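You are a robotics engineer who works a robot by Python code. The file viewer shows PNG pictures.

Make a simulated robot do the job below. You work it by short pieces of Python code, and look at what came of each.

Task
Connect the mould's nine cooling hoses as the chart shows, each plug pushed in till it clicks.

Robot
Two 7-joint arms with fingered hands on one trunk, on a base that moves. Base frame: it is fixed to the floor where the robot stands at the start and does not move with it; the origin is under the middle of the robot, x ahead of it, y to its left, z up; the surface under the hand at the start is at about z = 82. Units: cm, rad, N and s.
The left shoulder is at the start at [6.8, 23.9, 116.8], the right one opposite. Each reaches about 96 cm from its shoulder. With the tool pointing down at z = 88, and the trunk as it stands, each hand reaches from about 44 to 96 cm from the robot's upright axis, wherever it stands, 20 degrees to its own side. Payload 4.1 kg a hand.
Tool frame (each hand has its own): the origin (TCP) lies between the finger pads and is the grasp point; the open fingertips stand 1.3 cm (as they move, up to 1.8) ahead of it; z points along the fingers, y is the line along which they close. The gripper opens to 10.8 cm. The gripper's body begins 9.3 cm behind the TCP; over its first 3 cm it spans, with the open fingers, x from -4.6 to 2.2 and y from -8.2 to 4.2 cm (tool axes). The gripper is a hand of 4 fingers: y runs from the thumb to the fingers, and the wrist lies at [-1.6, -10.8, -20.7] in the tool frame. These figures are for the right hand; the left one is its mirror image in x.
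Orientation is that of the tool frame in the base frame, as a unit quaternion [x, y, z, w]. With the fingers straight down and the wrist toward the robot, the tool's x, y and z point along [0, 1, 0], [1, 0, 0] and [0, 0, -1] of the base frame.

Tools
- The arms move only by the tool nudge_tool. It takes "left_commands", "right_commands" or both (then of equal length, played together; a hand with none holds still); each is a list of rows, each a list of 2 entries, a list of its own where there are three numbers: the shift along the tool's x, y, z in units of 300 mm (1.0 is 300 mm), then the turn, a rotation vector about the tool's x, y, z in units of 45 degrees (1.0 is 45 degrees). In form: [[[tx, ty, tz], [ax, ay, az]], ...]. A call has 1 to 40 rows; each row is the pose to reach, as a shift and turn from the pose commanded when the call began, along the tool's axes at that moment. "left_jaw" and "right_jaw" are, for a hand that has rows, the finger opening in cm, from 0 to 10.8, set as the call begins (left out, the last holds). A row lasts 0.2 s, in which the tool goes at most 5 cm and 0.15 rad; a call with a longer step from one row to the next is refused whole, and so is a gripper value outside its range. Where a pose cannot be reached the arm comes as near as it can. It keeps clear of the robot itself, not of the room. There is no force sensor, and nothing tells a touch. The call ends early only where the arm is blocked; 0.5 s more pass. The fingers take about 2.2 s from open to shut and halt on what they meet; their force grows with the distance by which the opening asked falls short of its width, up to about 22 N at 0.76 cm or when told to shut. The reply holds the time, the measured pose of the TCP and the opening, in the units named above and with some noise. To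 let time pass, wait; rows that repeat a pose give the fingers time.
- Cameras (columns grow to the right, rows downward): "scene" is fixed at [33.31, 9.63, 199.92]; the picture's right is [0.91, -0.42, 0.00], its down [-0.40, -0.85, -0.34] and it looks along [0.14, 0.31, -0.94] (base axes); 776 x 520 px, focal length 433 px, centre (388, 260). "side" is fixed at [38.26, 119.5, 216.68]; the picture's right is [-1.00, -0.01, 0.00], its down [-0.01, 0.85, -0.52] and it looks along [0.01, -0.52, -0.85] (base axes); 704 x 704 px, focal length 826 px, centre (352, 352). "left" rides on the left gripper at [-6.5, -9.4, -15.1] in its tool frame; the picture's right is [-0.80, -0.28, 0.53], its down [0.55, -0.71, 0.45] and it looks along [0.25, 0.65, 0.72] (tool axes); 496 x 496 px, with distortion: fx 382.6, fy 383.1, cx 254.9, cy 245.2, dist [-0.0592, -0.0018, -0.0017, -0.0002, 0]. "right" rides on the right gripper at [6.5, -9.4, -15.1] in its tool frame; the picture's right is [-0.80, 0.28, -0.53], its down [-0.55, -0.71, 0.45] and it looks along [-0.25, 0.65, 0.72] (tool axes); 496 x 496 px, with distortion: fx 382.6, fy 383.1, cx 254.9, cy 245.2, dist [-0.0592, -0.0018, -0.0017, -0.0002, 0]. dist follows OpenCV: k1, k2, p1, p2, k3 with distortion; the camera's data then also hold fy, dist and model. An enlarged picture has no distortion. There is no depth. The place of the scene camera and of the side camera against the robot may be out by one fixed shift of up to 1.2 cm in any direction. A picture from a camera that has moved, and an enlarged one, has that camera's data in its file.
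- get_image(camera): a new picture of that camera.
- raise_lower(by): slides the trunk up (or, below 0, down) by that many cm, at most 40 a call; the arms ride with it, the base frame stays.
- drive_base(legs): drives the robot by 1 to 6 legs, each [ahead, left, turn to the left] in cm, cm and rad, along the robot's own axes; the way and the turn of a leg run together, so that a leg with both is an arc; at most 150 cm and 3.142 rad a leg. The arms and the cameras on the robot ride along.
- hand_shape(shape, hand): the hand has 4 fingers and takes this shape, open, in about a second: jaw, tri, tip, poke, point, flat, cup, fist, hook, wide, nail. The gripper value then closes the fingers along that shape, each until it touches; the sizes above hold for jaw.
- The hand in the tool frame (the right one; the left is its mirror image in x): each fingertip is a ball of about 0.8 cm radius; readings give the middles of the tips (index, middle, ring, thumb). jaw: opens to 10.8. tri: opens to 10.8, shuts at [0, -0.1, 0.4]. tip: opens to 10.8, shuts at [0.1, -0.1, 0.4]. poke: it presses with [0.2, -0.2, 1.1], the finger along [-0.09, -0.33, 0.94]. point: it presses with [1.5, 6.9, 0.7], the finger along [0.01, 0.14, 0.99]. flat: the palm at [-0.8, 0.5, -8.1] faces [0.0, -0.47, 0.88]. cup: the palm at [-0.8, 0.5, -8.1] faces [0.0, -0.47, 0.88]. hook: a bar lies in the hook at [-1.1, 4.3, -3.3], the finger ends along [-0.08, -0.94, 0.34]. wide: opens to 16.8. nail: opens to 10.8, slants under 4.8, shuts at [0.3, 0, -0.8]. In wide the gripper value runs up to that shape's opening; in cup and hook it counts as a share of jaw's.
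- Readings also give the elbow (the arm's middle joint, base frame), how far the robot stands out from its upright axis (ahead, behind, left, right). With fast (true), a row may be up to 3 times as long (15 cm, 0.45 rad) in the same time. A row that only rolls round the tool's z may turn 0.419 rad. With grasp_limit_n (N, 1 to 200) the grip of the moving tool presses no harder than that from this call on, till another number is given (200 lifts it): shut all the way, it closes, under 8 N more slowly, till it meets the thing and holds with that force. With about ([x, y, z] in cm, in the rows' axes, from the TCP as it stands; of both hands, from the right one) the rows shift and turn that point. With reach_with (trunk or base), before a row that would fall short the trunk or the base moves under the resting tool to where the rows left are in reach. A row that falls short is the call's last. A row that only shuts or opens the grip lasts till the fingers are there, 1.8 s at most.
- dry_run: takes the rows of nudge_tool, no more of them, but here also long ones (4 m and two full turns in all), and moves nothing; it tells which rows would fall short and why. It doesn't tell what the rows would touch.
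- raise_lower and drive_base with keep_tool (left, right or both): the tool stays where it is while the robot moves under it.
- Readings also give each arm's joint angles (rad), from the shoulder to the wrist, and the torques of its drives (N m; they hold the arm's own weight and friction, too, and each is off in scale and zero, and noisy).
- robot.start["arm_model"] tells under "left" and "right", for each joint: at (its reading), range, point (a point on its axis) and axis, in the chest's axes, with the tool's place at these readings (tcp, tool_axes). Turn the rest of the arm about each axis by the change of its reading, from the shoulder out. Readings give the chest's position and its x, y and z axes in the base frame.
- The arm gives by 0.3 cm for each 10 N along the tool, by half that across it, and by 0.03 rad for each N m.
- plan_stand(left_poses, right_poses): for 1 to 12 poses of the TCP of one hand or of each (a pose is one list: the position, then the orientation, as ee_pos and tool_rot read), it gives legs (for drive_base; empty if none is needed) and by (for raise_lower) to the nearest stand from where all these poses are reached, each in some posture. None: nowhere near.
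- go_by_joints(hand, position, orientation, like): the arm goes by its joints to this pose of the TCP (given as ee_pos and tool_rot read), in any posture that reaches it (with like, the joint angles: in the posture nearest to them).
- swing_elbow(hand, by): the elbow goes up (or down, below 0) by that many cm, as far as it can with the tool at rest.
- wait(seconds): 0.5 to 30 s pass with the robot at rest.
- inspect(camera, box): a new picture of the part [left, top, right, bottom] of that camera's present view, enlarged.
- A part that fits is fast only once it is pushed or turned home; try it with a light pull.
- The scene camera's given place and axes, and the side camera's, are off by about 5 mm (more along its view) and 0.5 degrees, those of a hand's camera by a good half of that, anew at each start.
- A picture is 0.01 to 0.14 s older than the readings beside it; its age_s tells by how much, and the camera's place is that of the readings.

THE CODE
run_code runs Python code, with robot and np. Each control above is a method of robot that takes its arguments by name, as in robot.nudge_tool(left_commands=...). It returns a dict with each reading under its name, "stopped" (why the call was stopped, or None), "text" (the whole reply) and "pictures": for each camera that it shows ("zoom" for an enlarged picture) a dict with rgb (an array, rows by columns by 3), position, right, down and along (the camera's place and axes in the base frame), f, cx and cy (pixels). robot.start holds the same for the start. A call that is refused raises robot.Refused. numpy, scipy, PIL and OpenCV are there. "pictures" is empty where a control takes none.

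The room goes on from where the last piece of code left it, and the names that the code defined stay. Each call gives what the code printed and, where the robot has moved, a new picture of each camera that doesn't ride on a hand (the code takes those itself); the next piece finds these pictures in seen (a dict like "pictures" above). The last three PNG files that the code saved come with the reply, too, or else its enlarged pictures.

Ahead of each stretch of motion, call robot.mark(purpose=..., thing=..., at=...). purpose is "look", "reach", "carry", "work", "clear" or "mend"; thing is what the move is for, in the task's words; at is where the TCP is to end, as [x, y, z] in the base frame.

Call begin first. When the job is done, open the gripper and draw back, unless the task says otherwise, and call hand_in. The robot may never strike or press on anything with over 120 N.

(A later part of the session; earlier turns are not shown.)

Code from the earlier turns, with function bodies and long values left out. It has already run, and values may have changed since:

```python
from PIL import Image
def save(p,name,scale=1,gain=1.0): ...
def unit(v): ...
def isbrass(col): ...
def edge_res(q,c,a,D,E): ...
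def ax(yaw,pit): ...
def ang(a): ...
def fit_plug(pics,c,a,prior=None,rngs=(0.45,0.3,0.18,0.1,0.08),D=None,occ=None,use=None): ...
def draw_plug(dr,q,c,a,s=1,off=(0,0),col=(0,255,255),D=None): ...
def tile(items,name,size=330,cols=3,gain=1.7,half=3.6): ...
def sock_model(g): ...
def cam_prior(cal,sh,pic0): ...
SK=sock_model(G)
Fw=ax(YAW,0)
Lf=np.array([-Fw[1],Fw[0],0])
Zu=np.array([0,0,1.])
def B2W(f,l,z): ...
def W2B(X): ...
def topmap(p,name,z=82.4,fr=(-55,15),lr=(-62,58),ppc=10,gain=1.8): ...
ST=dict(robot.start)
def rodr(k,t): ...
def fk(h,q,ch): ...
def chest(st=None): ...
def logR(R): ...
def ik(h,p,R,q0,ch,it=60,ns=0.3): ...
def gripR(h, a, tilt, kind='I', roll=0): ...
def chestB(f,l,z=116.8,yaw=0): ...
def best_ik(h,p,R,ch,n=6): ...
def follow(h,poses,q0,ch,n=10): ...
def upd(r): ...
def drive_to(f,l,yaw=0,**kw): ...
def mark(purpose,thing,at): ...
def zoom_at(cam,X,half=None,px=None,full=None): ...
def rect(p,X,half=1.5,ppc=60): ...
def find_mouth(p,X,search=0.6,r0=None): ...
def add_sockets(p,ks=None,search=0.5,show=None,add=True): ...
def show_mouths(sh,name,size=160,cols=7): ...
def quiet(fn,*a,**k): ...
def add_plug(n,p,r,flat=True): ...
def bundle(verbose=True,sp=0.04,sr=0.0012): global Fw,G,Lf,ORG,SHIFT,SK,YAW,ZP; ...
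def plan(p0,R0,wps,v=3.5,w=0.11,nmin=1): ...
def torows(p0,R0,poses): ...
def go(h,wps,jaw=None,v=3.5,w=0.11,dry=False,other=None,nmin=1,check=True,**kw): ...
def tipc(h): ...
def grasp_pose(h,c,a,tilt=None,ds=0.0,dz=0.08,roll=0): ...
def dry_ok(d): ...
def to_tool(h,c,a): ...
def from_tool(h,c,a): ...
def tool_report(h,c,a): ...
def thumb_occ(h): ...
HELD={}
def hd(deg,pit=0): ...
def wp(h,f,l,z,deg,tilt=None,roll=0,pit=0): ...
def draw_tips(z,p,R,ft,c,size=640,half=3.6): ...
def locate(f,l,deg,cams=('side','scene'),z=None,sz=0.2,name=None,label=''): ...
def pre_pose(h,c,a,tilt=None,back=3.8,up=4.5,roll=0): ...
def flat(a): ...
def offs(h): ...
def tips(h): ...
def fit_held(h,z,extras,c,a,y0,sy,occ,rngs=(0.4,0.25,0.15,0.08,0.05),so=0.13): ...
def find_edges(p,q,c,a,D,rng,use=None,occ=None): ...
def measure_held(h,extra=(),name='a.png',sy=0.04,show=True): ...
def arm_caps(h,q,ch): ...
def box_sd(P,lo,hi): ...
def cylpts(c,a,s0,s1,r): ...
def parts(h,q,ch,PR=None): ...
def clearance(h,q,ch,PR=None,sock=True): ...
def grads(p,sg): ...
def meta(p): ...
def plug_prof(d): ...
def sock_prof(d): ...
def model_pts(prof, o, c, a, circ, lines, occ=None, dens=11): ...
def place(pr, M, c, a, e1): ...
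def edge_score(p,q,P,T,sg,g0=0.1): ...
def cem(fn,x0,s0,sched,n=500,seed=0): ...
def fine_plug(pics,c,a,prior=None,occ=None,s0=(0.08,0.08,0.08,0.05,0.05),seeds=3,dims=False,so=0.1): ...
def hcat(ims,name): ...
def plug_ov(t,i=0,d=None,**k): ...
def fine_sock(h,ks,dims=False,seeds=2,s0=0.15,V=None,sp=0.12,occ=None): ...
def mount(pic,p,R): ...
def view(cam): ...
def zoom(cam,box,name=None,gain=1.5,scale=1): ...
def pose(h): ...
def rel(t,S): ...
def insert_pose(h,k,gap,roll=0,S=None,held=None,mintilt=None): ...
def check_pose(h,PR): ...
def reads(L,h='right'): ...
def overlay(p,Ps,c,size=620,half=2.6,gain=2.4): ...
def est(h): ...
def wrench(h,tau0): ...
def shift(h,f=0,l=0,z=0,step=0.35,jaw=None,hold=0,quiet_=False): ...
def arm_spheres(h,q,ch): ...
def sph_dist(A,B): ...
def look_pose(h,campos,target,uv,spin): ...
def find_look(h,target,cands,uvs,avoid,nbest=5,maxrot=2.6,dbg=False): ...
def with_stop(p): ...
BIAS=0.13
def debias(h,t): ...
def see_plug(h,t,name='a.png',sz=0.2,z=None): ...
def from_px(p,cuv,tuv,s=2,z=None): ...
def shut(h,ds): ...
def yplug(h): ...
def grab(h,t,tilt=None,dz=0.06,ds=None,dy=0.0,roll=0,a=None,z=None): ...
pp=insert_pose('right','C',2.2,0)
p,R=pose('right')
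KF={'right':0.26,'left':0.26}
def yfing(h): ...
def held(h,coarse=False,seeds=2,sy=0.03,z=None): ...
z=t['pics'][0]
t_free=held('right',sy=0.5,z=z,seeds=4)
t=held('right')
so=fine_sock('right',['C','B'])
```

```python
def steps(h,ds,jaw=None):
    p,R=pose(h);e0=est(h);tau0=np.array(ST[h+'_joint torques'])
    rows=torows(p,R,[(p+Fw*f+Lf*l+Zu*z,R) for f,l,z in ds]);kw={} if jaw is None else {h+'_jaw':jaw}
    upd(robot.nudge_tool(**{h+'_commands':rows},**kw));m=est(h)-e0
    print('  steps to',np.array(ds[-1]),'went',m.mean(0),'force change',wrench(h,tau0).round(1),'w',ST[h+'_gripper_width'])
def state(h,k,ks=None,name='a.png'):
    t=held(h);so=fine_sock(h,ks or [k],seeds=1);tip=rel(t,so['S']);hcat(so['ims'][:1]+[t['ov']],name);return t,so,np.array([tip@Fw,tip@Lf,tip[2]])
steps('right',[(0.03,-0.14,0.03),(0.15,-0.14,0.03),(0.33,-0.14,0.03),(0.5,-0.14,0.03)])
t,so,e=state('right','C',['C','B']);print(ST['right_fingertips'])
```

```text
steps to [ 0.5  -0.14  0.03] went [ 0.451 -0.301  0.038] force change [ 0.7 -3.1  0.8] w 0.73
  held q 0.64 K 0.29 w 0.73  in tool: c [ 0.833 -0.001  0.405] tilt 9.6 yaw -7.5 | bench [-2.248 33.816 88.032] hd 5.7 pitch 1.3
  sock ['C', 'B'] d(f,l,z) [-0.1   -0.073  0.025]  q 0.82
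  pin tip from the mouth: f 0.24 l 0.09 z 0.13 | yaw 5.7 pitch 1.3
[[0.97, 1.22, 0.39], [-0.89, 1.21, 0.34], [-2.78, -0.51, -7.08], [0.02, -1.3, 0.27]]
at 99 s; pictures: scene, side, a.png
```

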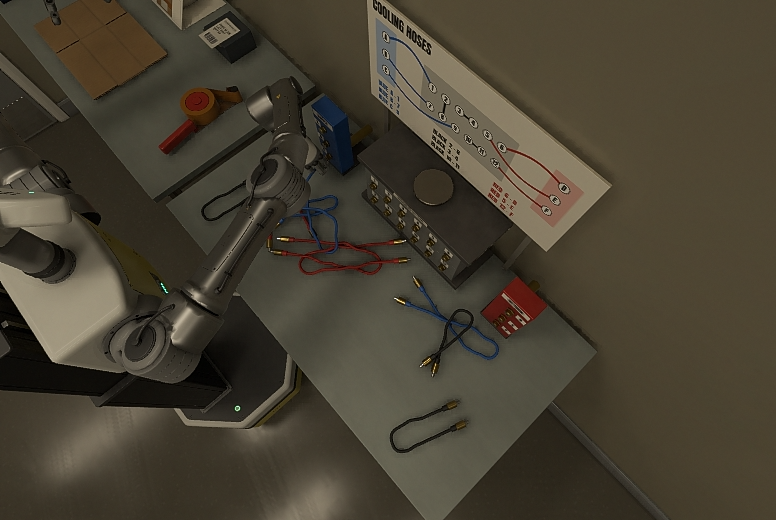

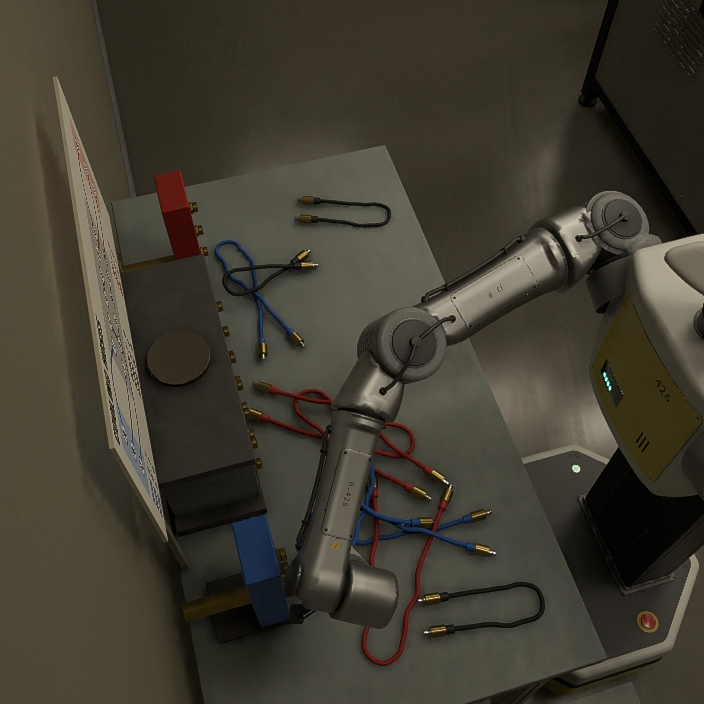

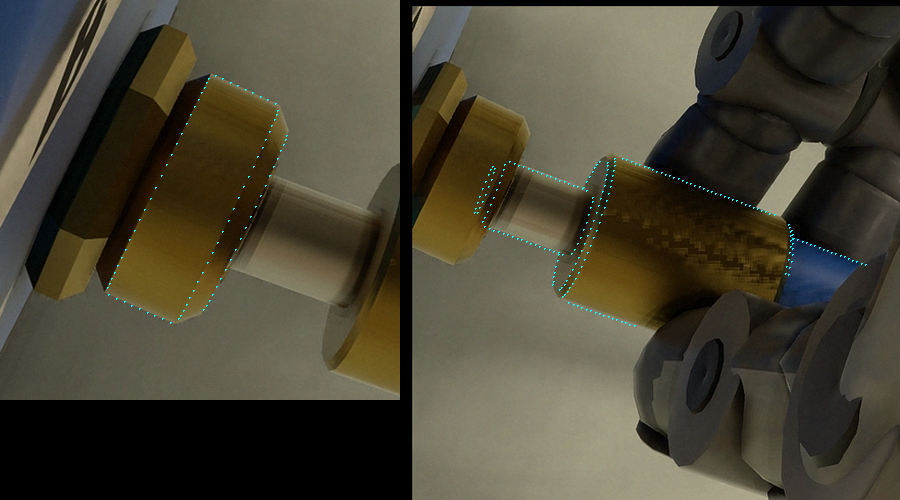

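```python
steps('right',[(0.1,0.13,-0.05),(0.35,0.15,-0.06),(0.6,0.15,-0.06),(0.85,0.15,-0.06),(1.05,0.15,-0.06),(1.25,0.15,-0.06)])
t,so,e=state('right','C',['C','B']);print(ST['right_fingertips'])
zz=zoom_at('right',SK['C']-Fw*0.8,half=3);hcat([overlay(zz,None,SK['C']-Fw*0.8,size=800,half=3)],'b.png')
```

```text
steps to [ 1.25  0.15 -0.06] went [ 0.677  0.243 -0.053] force change [18.1  5.7 -0.6] w 0.71
  held q 0.61 K 0.29 w 0.71  in tool: c [0.75  0.022 0.326] tilt 8.9 yaw -5.7 | bench [-1.629 33.985 88.011] hd 3.8 pitch 1.6
  sock ['C', 'B'] d(f,l,z) [-0.018 -0.031 -0.081]  q 0.84
  pin tip from the mouth: f 0.78 l 0.13 z 0.23 | yaw 3.8 pitch 1.6
[[0.92, 1.22, 0.5], [-0.89, 1.21, 0.34], [-2.78, -0.51, -7.08], [0.02, -1.3, 0.27]]
at 101 s; pictures: scene, side, a.png, b.png
```

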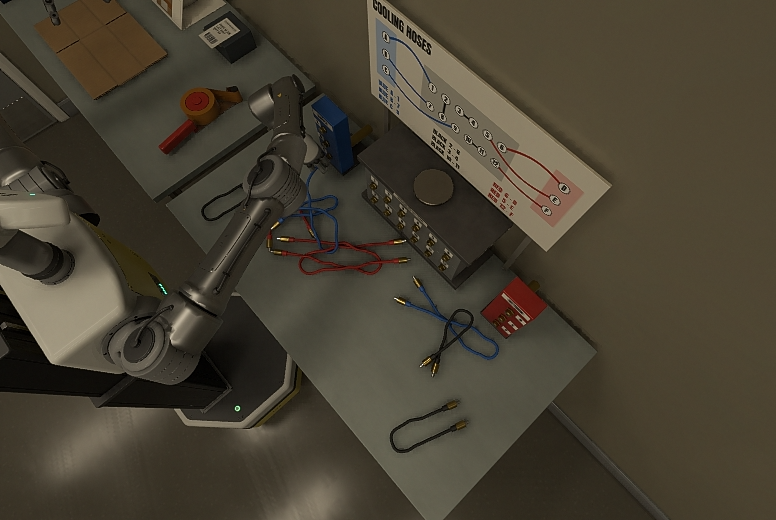

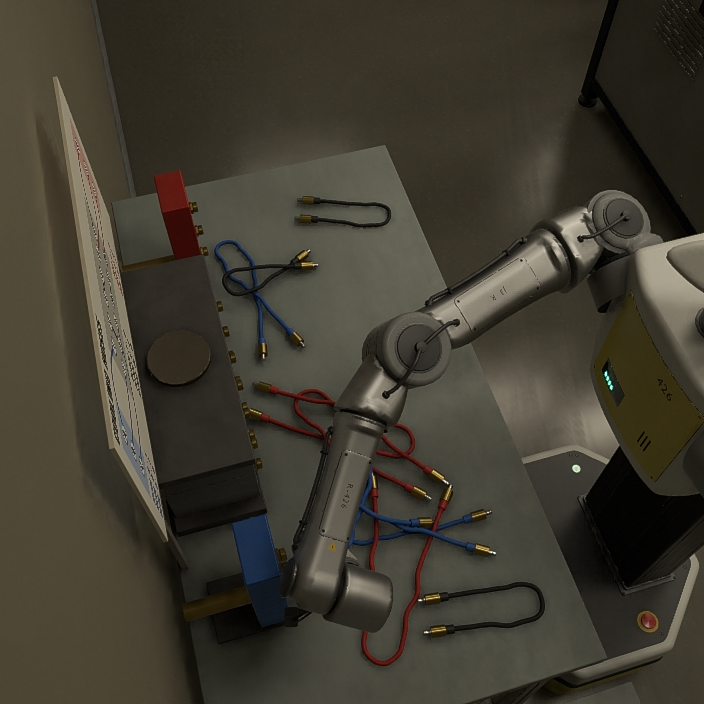

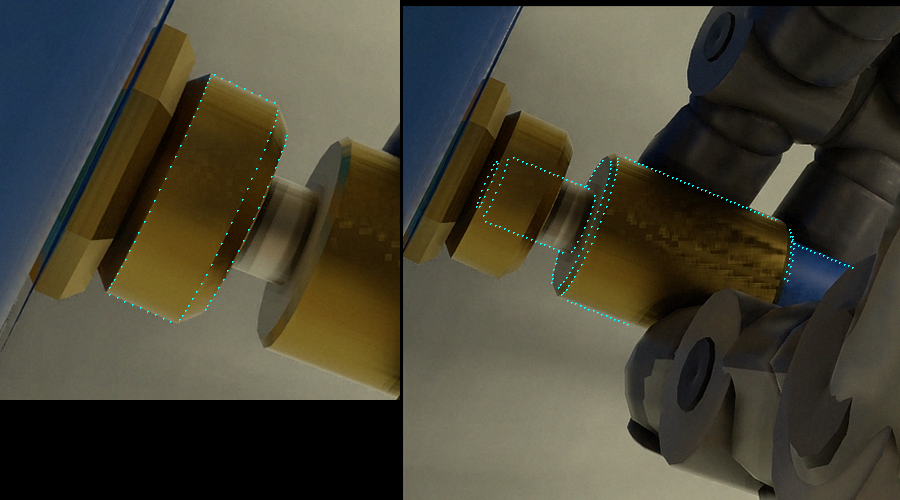

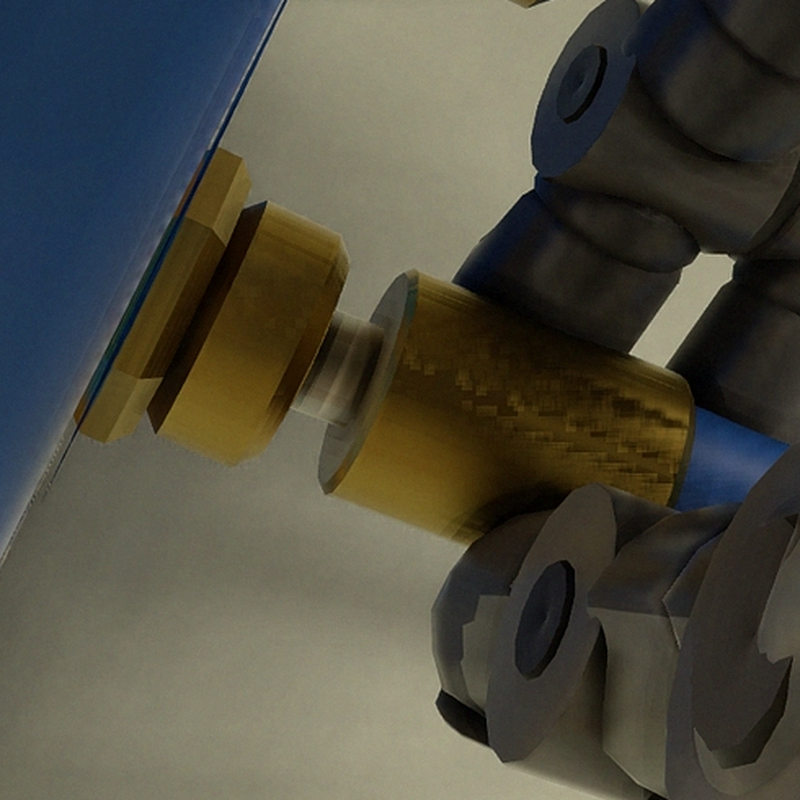

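```python
steps('right',[(0.15,0,0),(0.3,0,0),(0.45,0,0)])
t,so,e=state('right','C',['C','B']);print(ST['right_fingertips'])
zz=zoom_at('right',SK['C']-Fw*0.8,half=3);hcat([overlay(zz,None,SK['C']-Fw*0.8,size=800,half=3)],'b.png')
```

```text
steps to [0.45 0.   0.  ] went [0.552 0.002 0.084] force change [-1.  -0.9 -0.3] w 0.71
  held q 0.64 K 0.30 w 0.71  in tool: c [0.379 0.09  0.305] tilt 9.2 yaw -5.6 | bench [-1.467 33.976 88.088] hd 3.6 pitch 1.4
  sock ['C', 'B'] d(f,l,z) [ 0.005 -0.017  0.082]  q 0.82
  pin tip from the mouth: f 0.92 l 0.10 z 0.13 | yaw 3.6 pitch 1.4
[[0.98, 1.18, 0.44], [-0.89, 1.21, 0.34], [-2.78, -0.51, -7.08], [-0.02, -1.2, 0.35]]
at 102 s; pictures: scene, side, a.png, b.png
```

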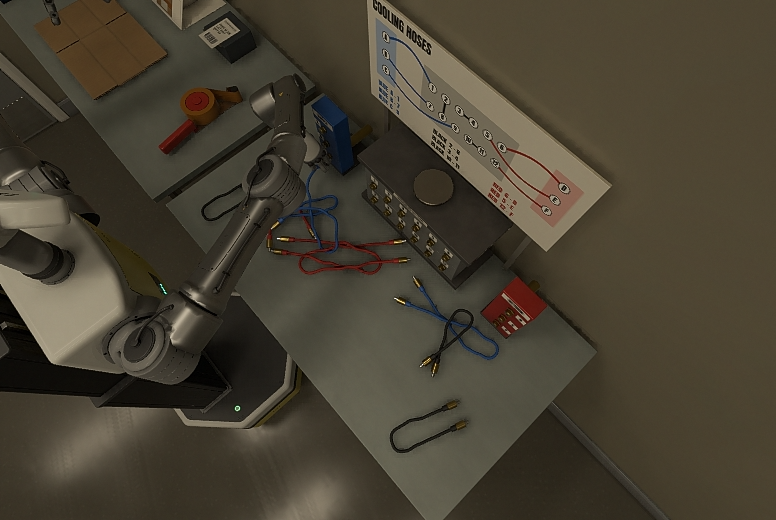

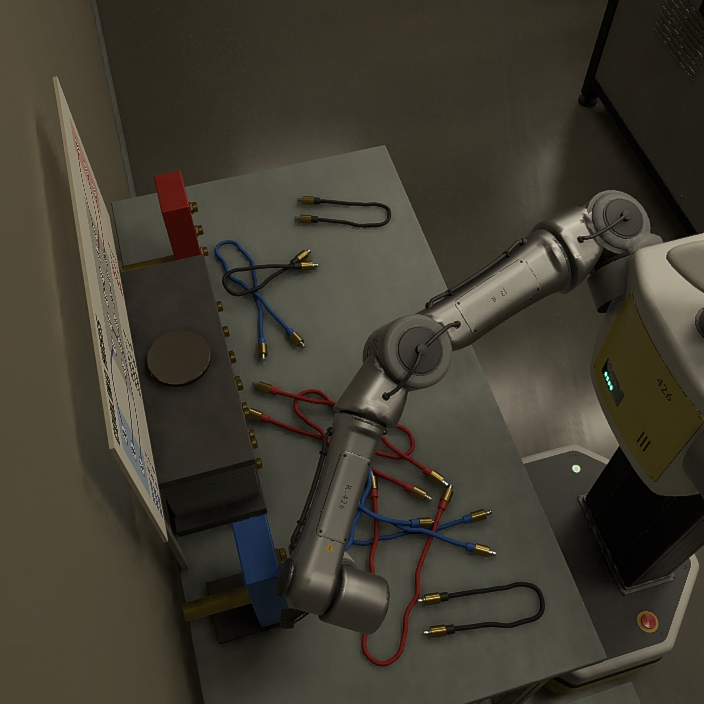

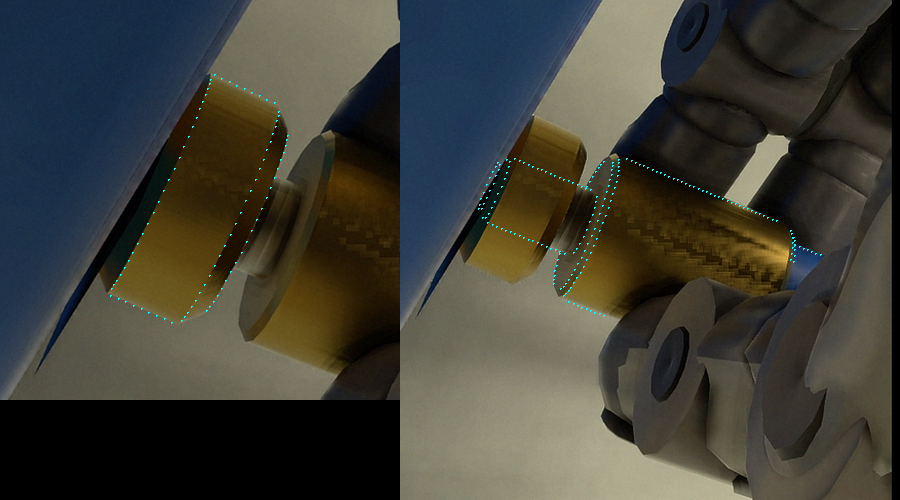

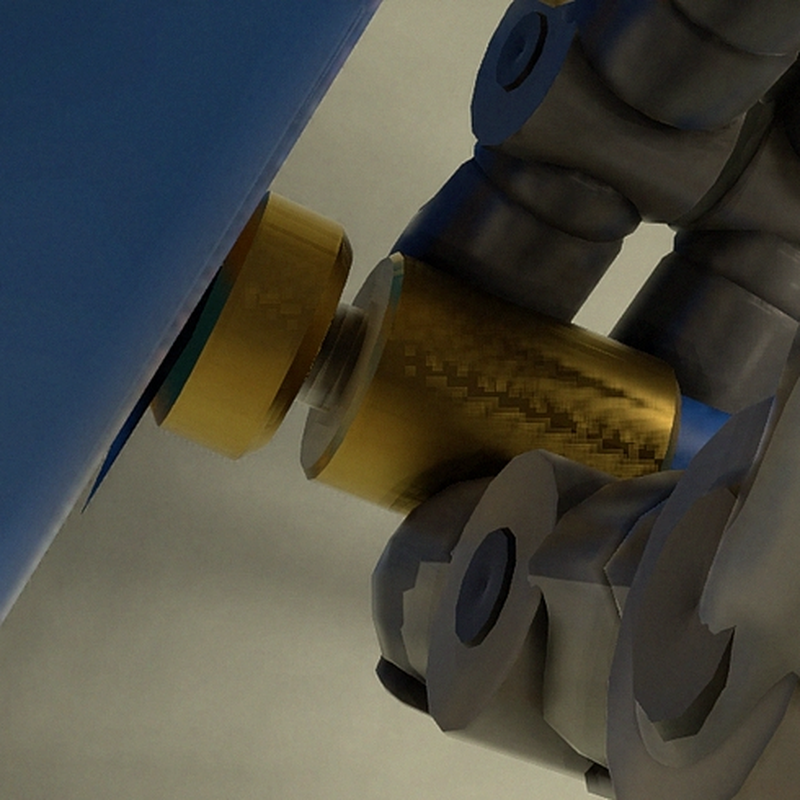

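```python
steps('right',[(-0.3,0,0),(-0.6,0,0),(-0.85,0,0)])
t,so,e=state('right','C',['C','B']);print(ST['right_fingertips'])
```

```text
steps to [-0.85  0.    0.  ] went [-0.179  0.019 -0.098] force change [-21.9  -3.6   0.1] w 0.71
  held q 0.61 K 0.30 w 0.71  in tool: c [0.523 0.03  0.262] tilt 9.5 yaw -5.9 | bench [-1.622 33.968 88.006] hd 3.8 pitch 1.6
  sock ['C', 'B'] d(f,l,z) [-0.179 -0.068 -0.066]  q 0.84
  pin tip from the mouth: f 0.95 l 0.16 z 0.21 | yaw 3.8 pitch 1.6
[[0.98, 1.18, 0.44], [-0.89, 1.21, 0.34], [-2.78, -0.51, -7.08], [-0.02, -1.2, 0.35]]
at 103 s; pictures: scene, side, a.png
```

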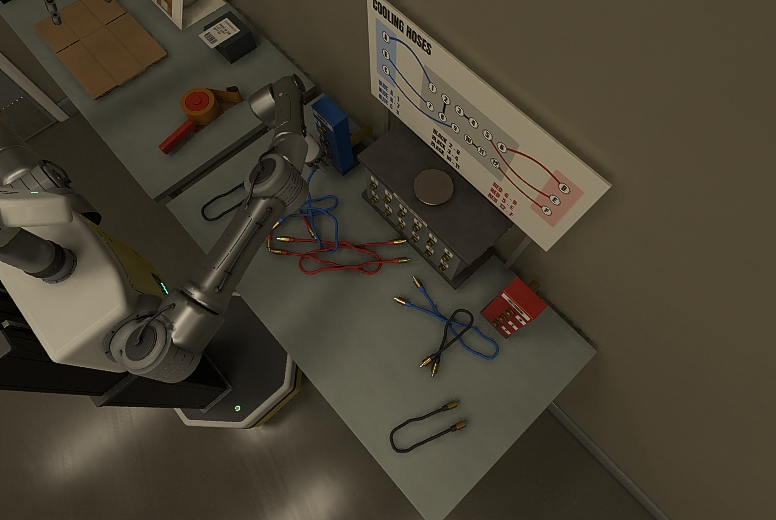

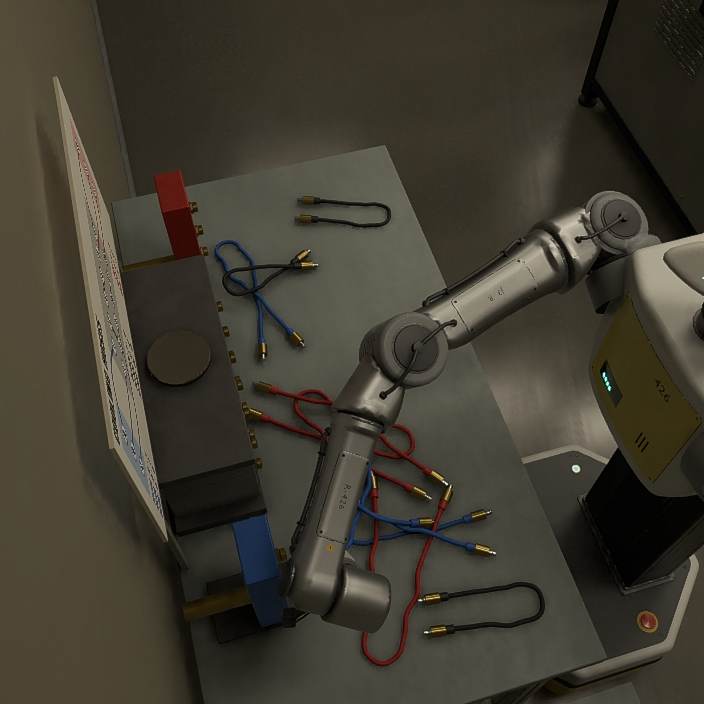

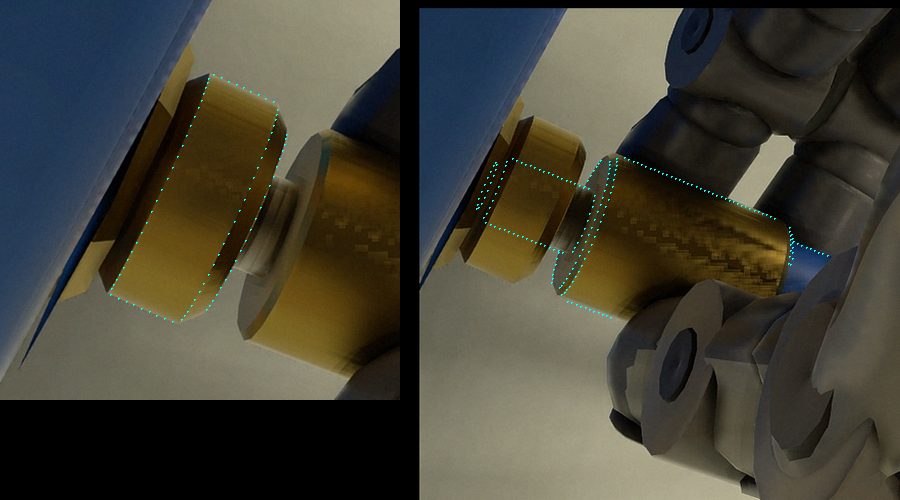

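```python
import inspect as _ins
p=view('right'); save(p,'a.png',2)
print(ST.keys())
```

```text
dict_keys(['stopped', 'text', 'time_s', 'left_ee_pos', 'left_tool_rot', 'left_gripper_width', 'left_shape', 'left_fingertips', 'left_joint angles', 'left_joint torques', 'left_elbow', 'right_ee_pos', 'right_tool_rot', 'right_gripper_width', 'right_shape', 'right_fingertips', 'right_joint angles', 'right_joint torques', 'right_elbow', 'trunk travel left (down, up)', 'robot x, y, heading', 'stands out', 'chest position', 'chest axes', 'pictures', 'arm_model', "right joints allow a turn about the tool's z of"])
at 103 s; pictures: a.png
```

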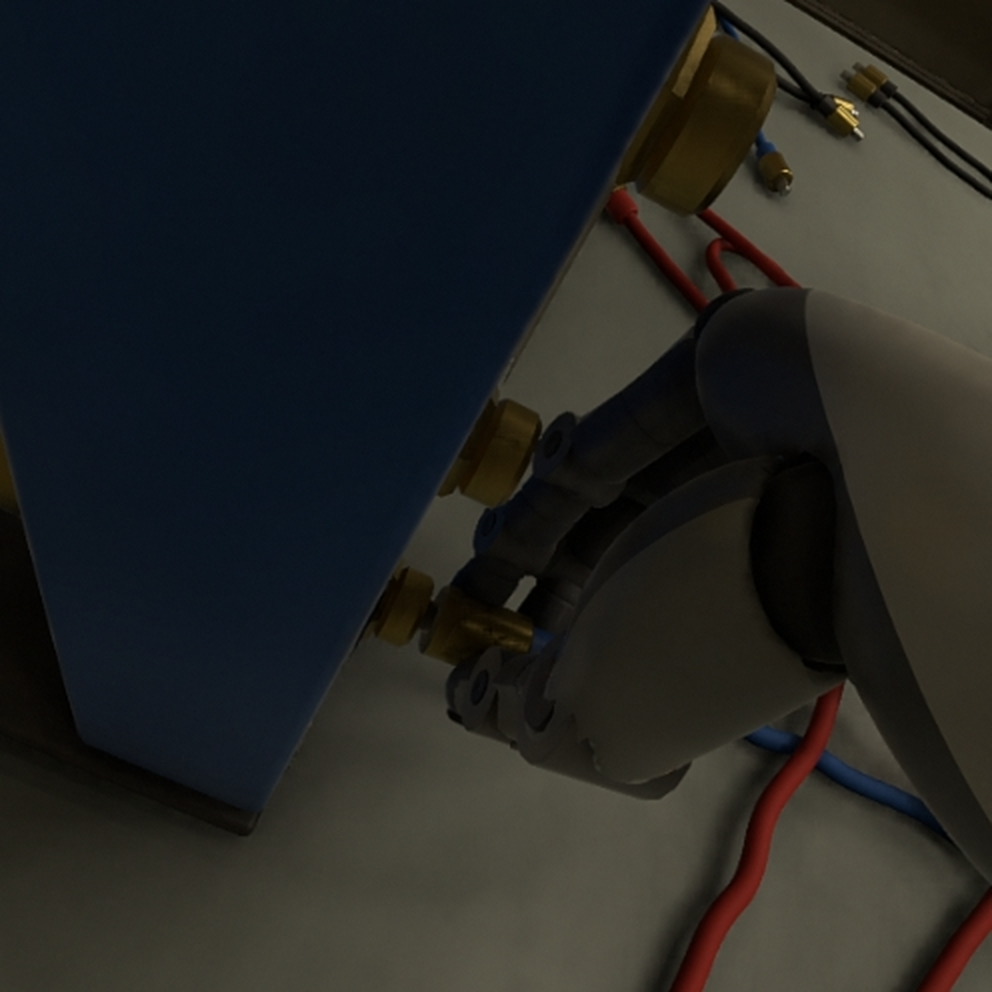

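```python
z=zoom_at('right',SK['C']-Fw*0.5,half=2.6); save(z,'a.png',2,2.5)
```

```text
at 103 s; pictures: a.png
```

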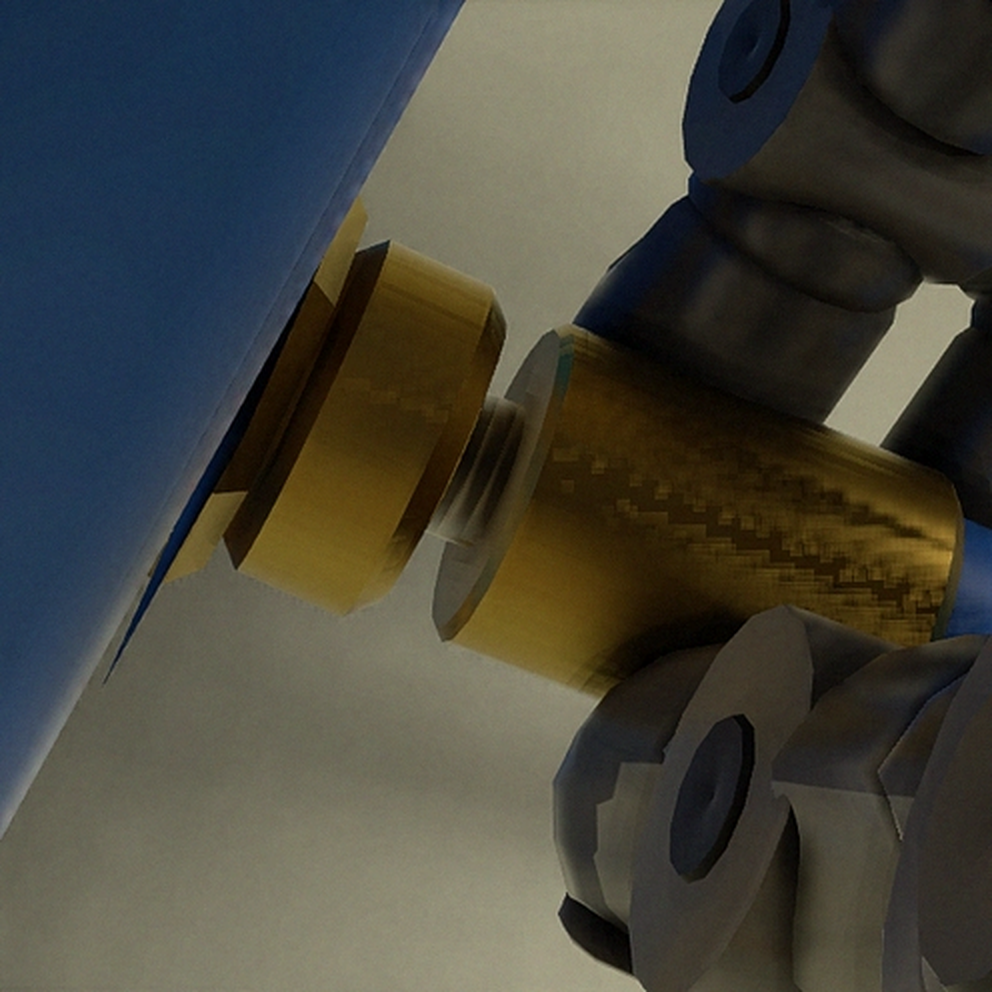

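```python
topmap(zoom('side',[150,130,620,700]),'c.png'); topmap(view('scene'),'b.png')
print(ST['text'])
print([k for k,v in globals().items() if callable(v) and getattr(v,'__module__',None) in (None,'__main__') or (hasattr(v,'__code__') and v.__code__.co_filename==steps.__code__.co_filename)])
```

```text
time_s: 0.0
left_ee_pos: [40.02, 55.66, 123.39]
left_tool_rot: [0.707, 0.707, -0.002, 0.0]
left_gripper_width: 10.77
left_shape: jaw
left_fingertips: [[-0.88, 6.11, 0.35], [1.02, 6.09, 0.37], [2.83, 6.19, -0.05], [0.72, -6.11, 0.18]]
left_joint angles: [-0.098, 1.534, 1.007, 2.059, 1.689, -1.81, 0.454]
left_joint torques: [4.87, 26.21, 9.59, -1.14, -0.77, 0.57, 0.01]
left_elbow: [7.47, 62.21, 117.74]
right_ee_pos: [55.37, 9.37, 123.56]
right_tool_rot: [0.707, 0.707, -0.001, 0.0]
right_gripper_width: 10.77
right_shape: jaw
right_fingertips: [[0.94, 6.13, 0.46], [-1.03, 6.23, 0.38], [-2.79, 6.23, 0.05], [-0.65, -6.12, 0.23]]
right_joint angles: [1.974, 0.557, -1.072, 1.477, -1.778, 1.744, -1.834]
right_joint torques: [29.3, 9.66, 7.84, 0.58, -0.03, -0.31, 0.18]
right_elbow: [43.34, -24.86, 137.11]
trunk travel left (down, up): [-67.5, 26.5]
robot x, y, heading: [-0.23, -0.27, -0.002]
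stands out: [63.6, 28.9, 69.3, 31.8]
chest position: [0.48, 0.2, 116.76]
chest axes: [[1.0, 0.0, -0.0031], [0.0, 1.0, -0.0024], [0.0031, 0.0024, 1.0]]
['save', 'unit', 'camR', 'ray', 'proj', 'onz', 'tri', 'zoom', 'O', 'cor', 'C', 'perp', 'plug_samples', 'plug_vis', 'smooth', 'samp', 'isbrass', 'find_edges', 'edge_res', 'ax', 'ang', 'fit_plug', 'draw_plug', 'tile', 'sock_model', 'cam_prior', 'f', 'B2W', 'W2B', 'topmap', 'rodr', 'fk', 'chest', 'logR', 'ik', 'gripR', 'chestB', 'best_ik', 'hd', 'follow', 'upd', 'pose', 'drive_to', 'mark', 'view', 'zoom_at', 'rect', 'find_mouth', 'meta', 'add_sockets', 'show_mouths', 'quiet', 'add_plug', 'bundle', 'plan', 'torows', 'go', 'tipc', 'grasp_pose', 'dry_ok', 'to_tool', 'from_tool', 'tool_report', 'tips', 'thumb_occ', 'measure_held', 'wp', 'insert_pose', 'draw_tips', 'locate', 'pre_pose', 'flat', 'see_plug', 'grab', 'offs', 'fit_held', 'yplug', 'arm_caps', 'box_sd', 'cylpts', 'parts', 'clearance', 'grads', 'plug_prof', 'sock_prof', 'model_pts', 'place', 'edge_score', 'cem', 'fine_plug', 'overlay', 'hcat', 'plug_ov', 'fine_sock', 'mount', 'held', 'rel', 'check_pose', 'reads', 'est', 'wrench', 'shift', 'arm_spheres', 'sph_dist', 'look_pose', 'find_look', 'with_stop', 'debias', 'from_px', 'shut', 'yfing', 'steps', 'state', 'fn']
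at 103 s; pictures: c.png, b.png
```

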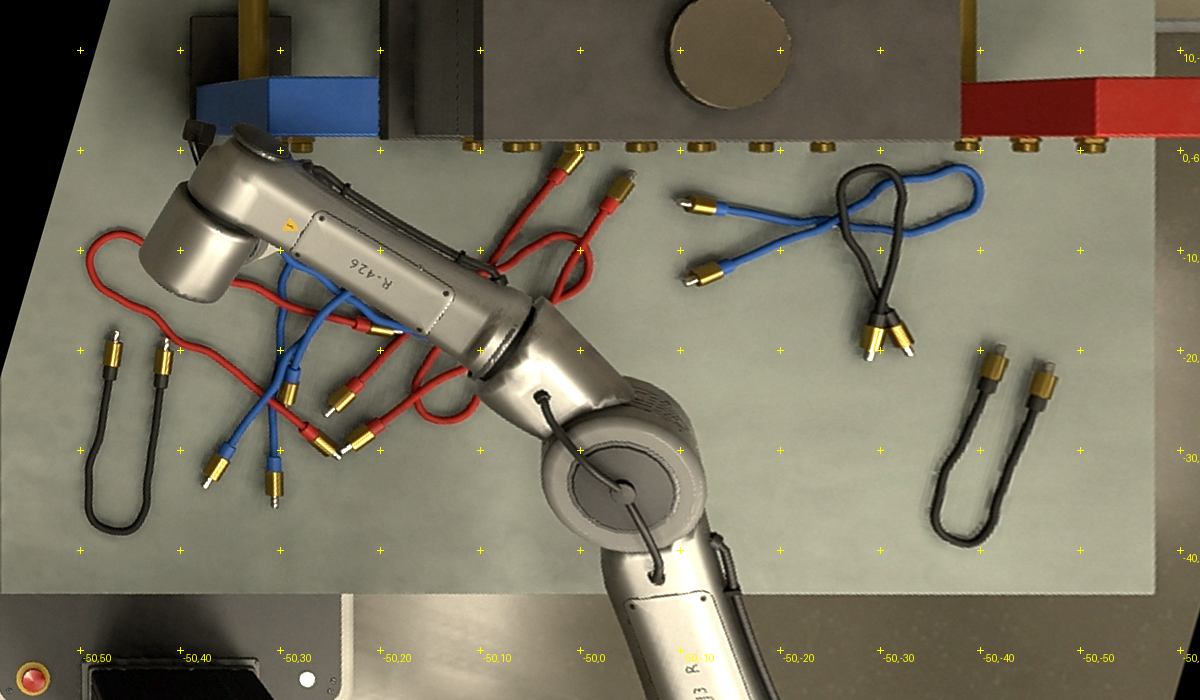

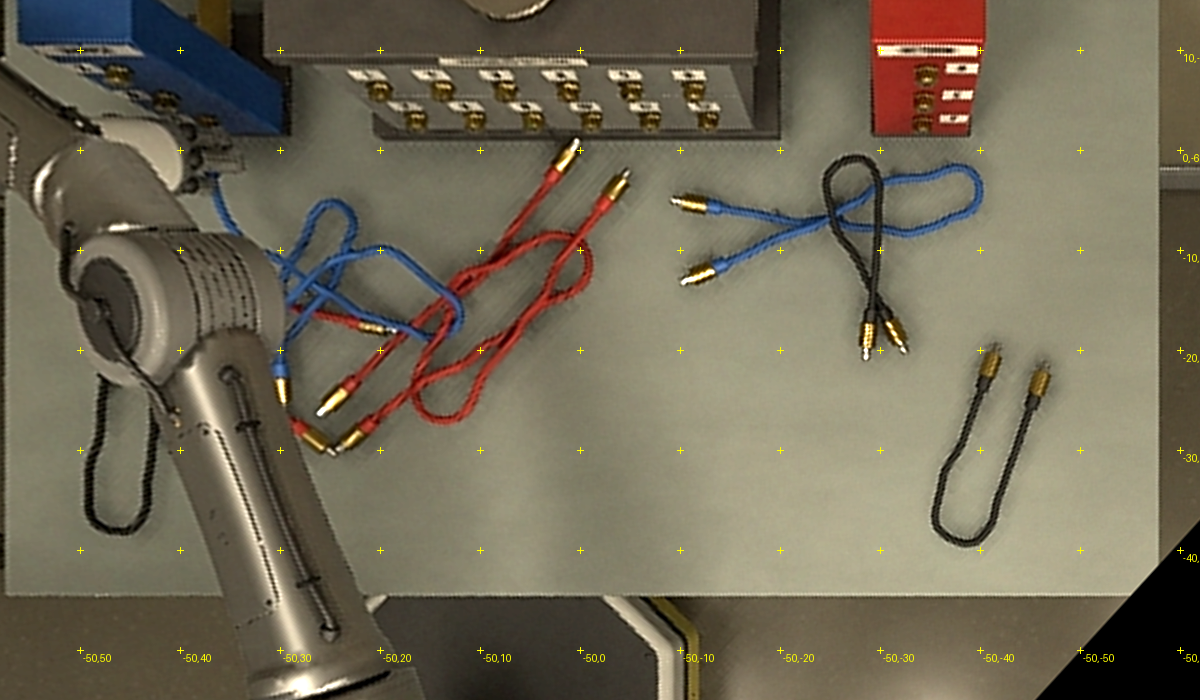

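```python
h='right'
t,so,tip=state(h,'C',['C','B'])
print(ST['right_fingertips'])
mark('work','blue plug in socket C',pose(h)[0]-Fw*1.2)
steps(h,[(0,0,0),(0,0,0),(-0.4,0,0),(-0.8,0,0),(-1.2,0,0)],jaw=2.6)
print(ST['right_fingertips'])
z=zoom_at('right',SK['C']-Fw*0.8,half=2.8); save(z,'b.png',2,2.5)
so=fine_sock(h,['C','B'],seeds=1)
r=fine_plug([z],t['c'],t['a'],occ=thumb_occ(h),seeds=3,s0=(.1,.1,.1,.04,.04));print(r['q']);rel(r,so['S']);tool_report(h,r['c'],r['a']);hcat([plug_ov(r,size=600,half=3)]+so['ims'],'c.png')
```

```text
held q 0.62 K 0.30 w 0.71  in tool: c [0.523 0.043 0.279] tilt 9.2 yaw -5.9 | bench [-1.619 33.955 87.989] hd 3.8 pitch 1.9
  sock ['C', 'B'] d(f,l,z) [-0.178 -0.066 -0.064]  q 0.83
  pin tip from the mouth: f 0.95 l 0.14 z 0.20 | yaw 3.8 pitch 1.9
[[0.98, 1.18, 0.44], [-0.89, 1.21, 0.34], [-2.78, -0.51, -7.08], [-0.02, -1.2, 0.35]]
  steps to [-1.2  0.   0. ] went [-1.303 -0.155 -0.078] force change [3.3 0.7 0.5] w 2.76
[[0.94, 2.11, 0.49], [-0.91, 2.14, 0.38], [-2.7, -0.85, -6.05], [-0.15, -2.23, 0.29]]
  sock ['C', 'B'] d(f,l,z) [-0.121 -0.139 -0.024]  q 0.81
0.7037196683066208
  pin tip from the mouth: f 0.90 l -0.08 z -0.22 | yaw 5.2 pitch 1.8
  in tool: c [1.677 0.233 0.885] tilt 9.3 yaw -7.2 | bench [-1.609 33.6   87.611] hd 5.2 pitch 1.8
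at 105 s; pictures: scene, side, a.png, b.png, c.png
```

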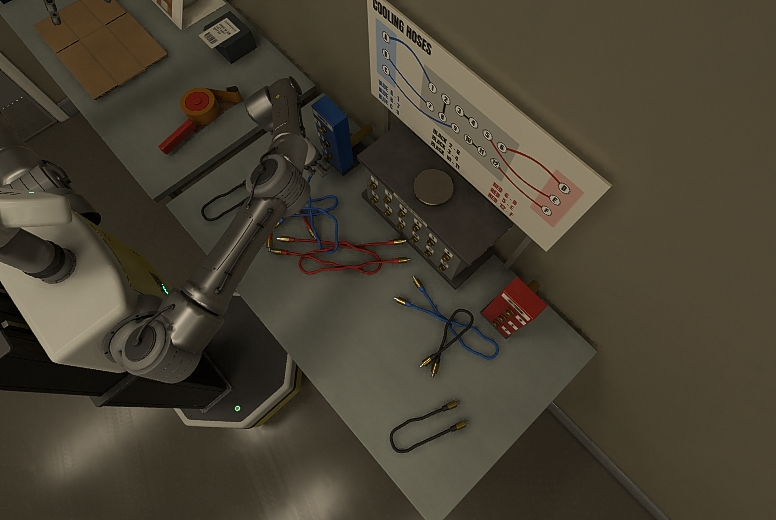

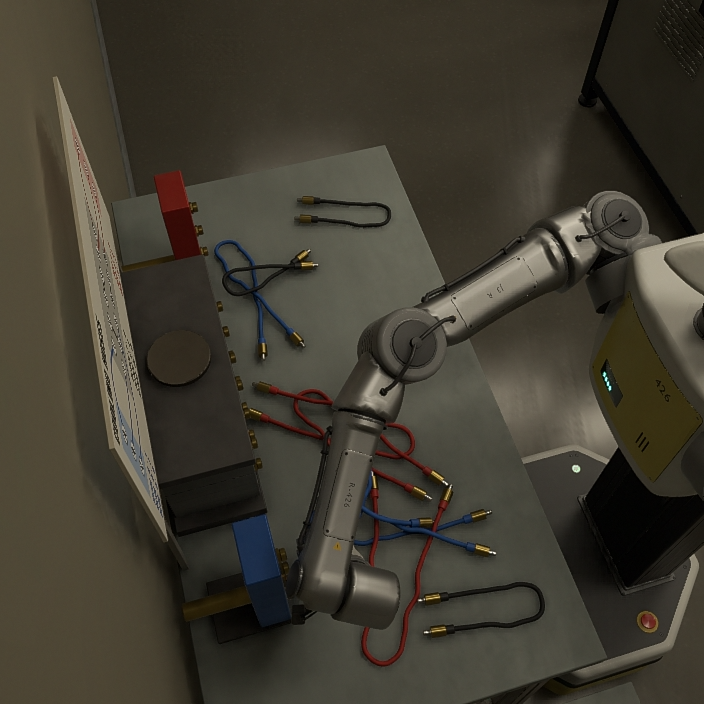

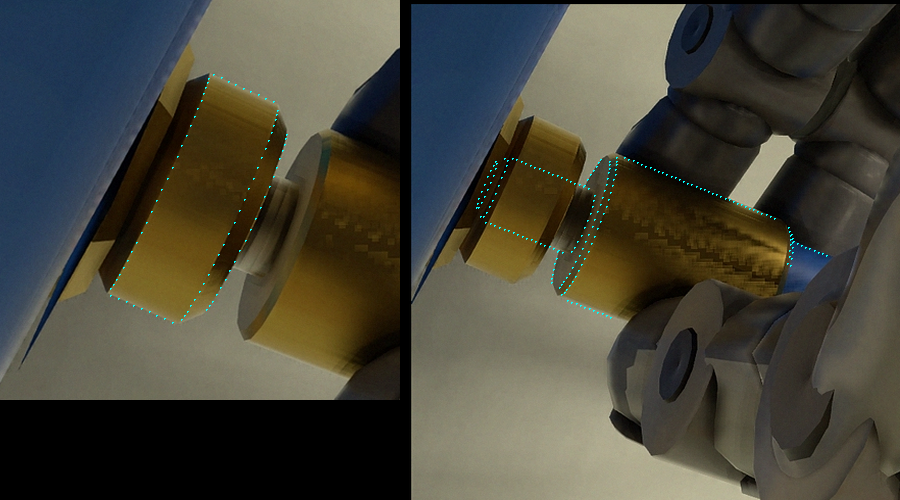

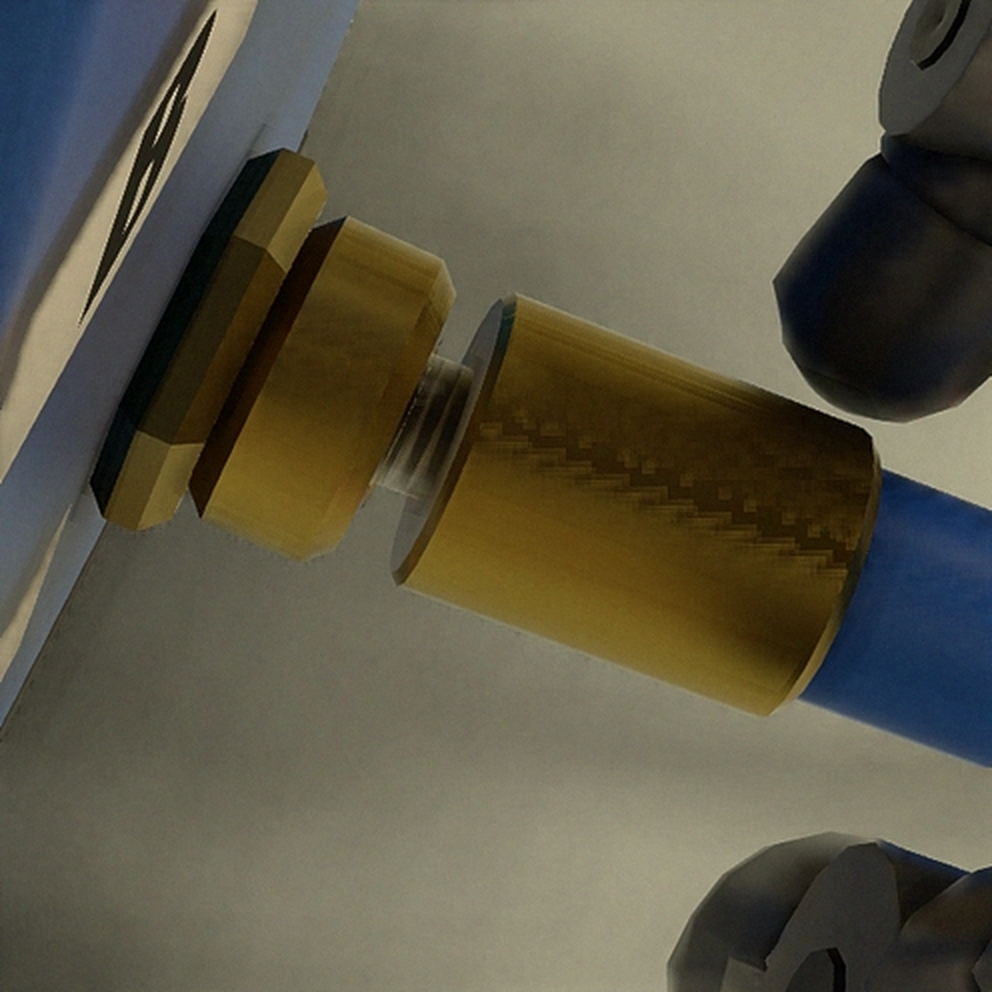

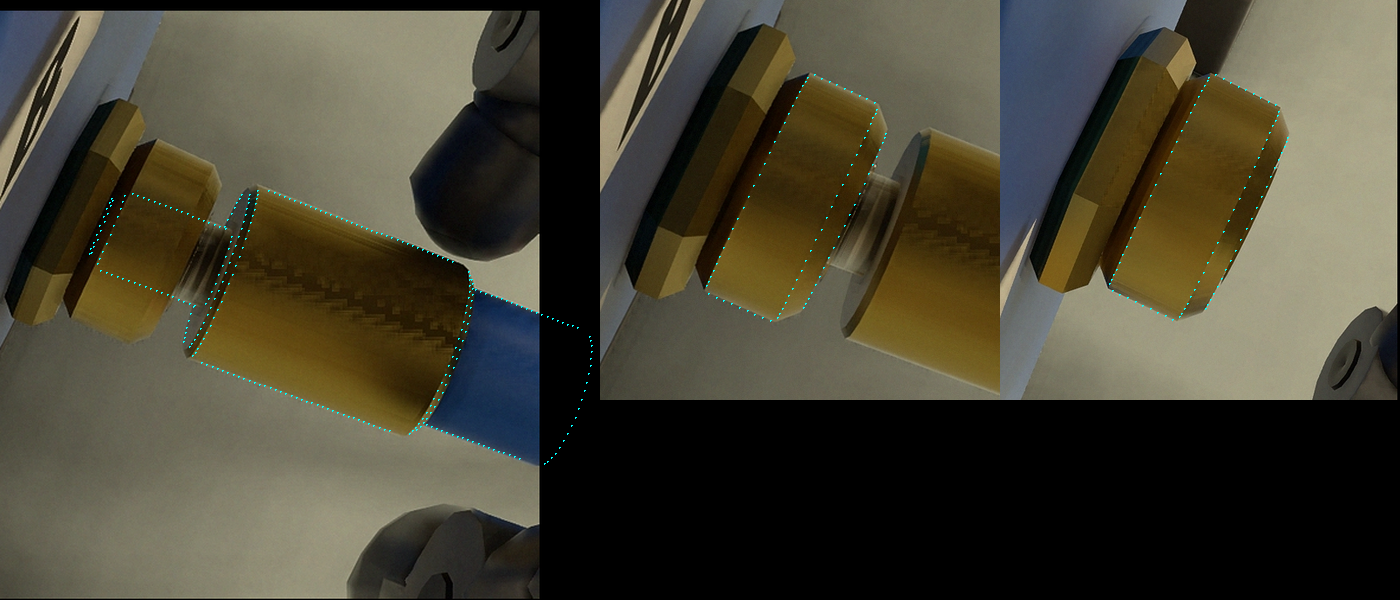

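```python
HELD[h]=to_tool(h,r['c'],r['a'])
mark('work','blue plug in socket C',pose(h)[0]+Fw*1.0)
steps(h,[(-0.1,0.1,0),(-0.1,0.1,0)],jaw=0)
print(ST['right_fingertips'])
tauA=np.array(ST[h+'_joint torques'])
z1=zoom_at('right',SK['C']-Fw*0.8,half=2.8)
steps(h,[(0.3,0,0),(0.6,0,0),(0.9,0,0)])
print(ST['right_fingertips'])
z2=zoom_at('right',SK['C']-Fw*0.8,half=2.8)
save(z1,'a.png',2,2.5);save(z2,'b.png',2,2.5)
```

```text
steps to [-0.1  0.1  0. ] went [-0.187  0.103  0.117] force change [ 2.1  3.2 -1.8] w 1.23
[[0.94, 1.55, 0.55], [-0.95, 1.39, 0.45], [-2.7, -0.85, -6.05], [0.01, -1.55, 0.28]]
  steps to [0.9 0.  0. ] went [ 0.419  0.166 -0.102] force change [11.1  1.   3.5] w 0.88
[[0.77, 1.43, 0.47], [-1.13, 1.08, 0.39], [-2.75, -0.58, -6.76], [0.06, -1.06, 0.32]]
at 108 s; pictures: scene, side, a.png, b.png
```

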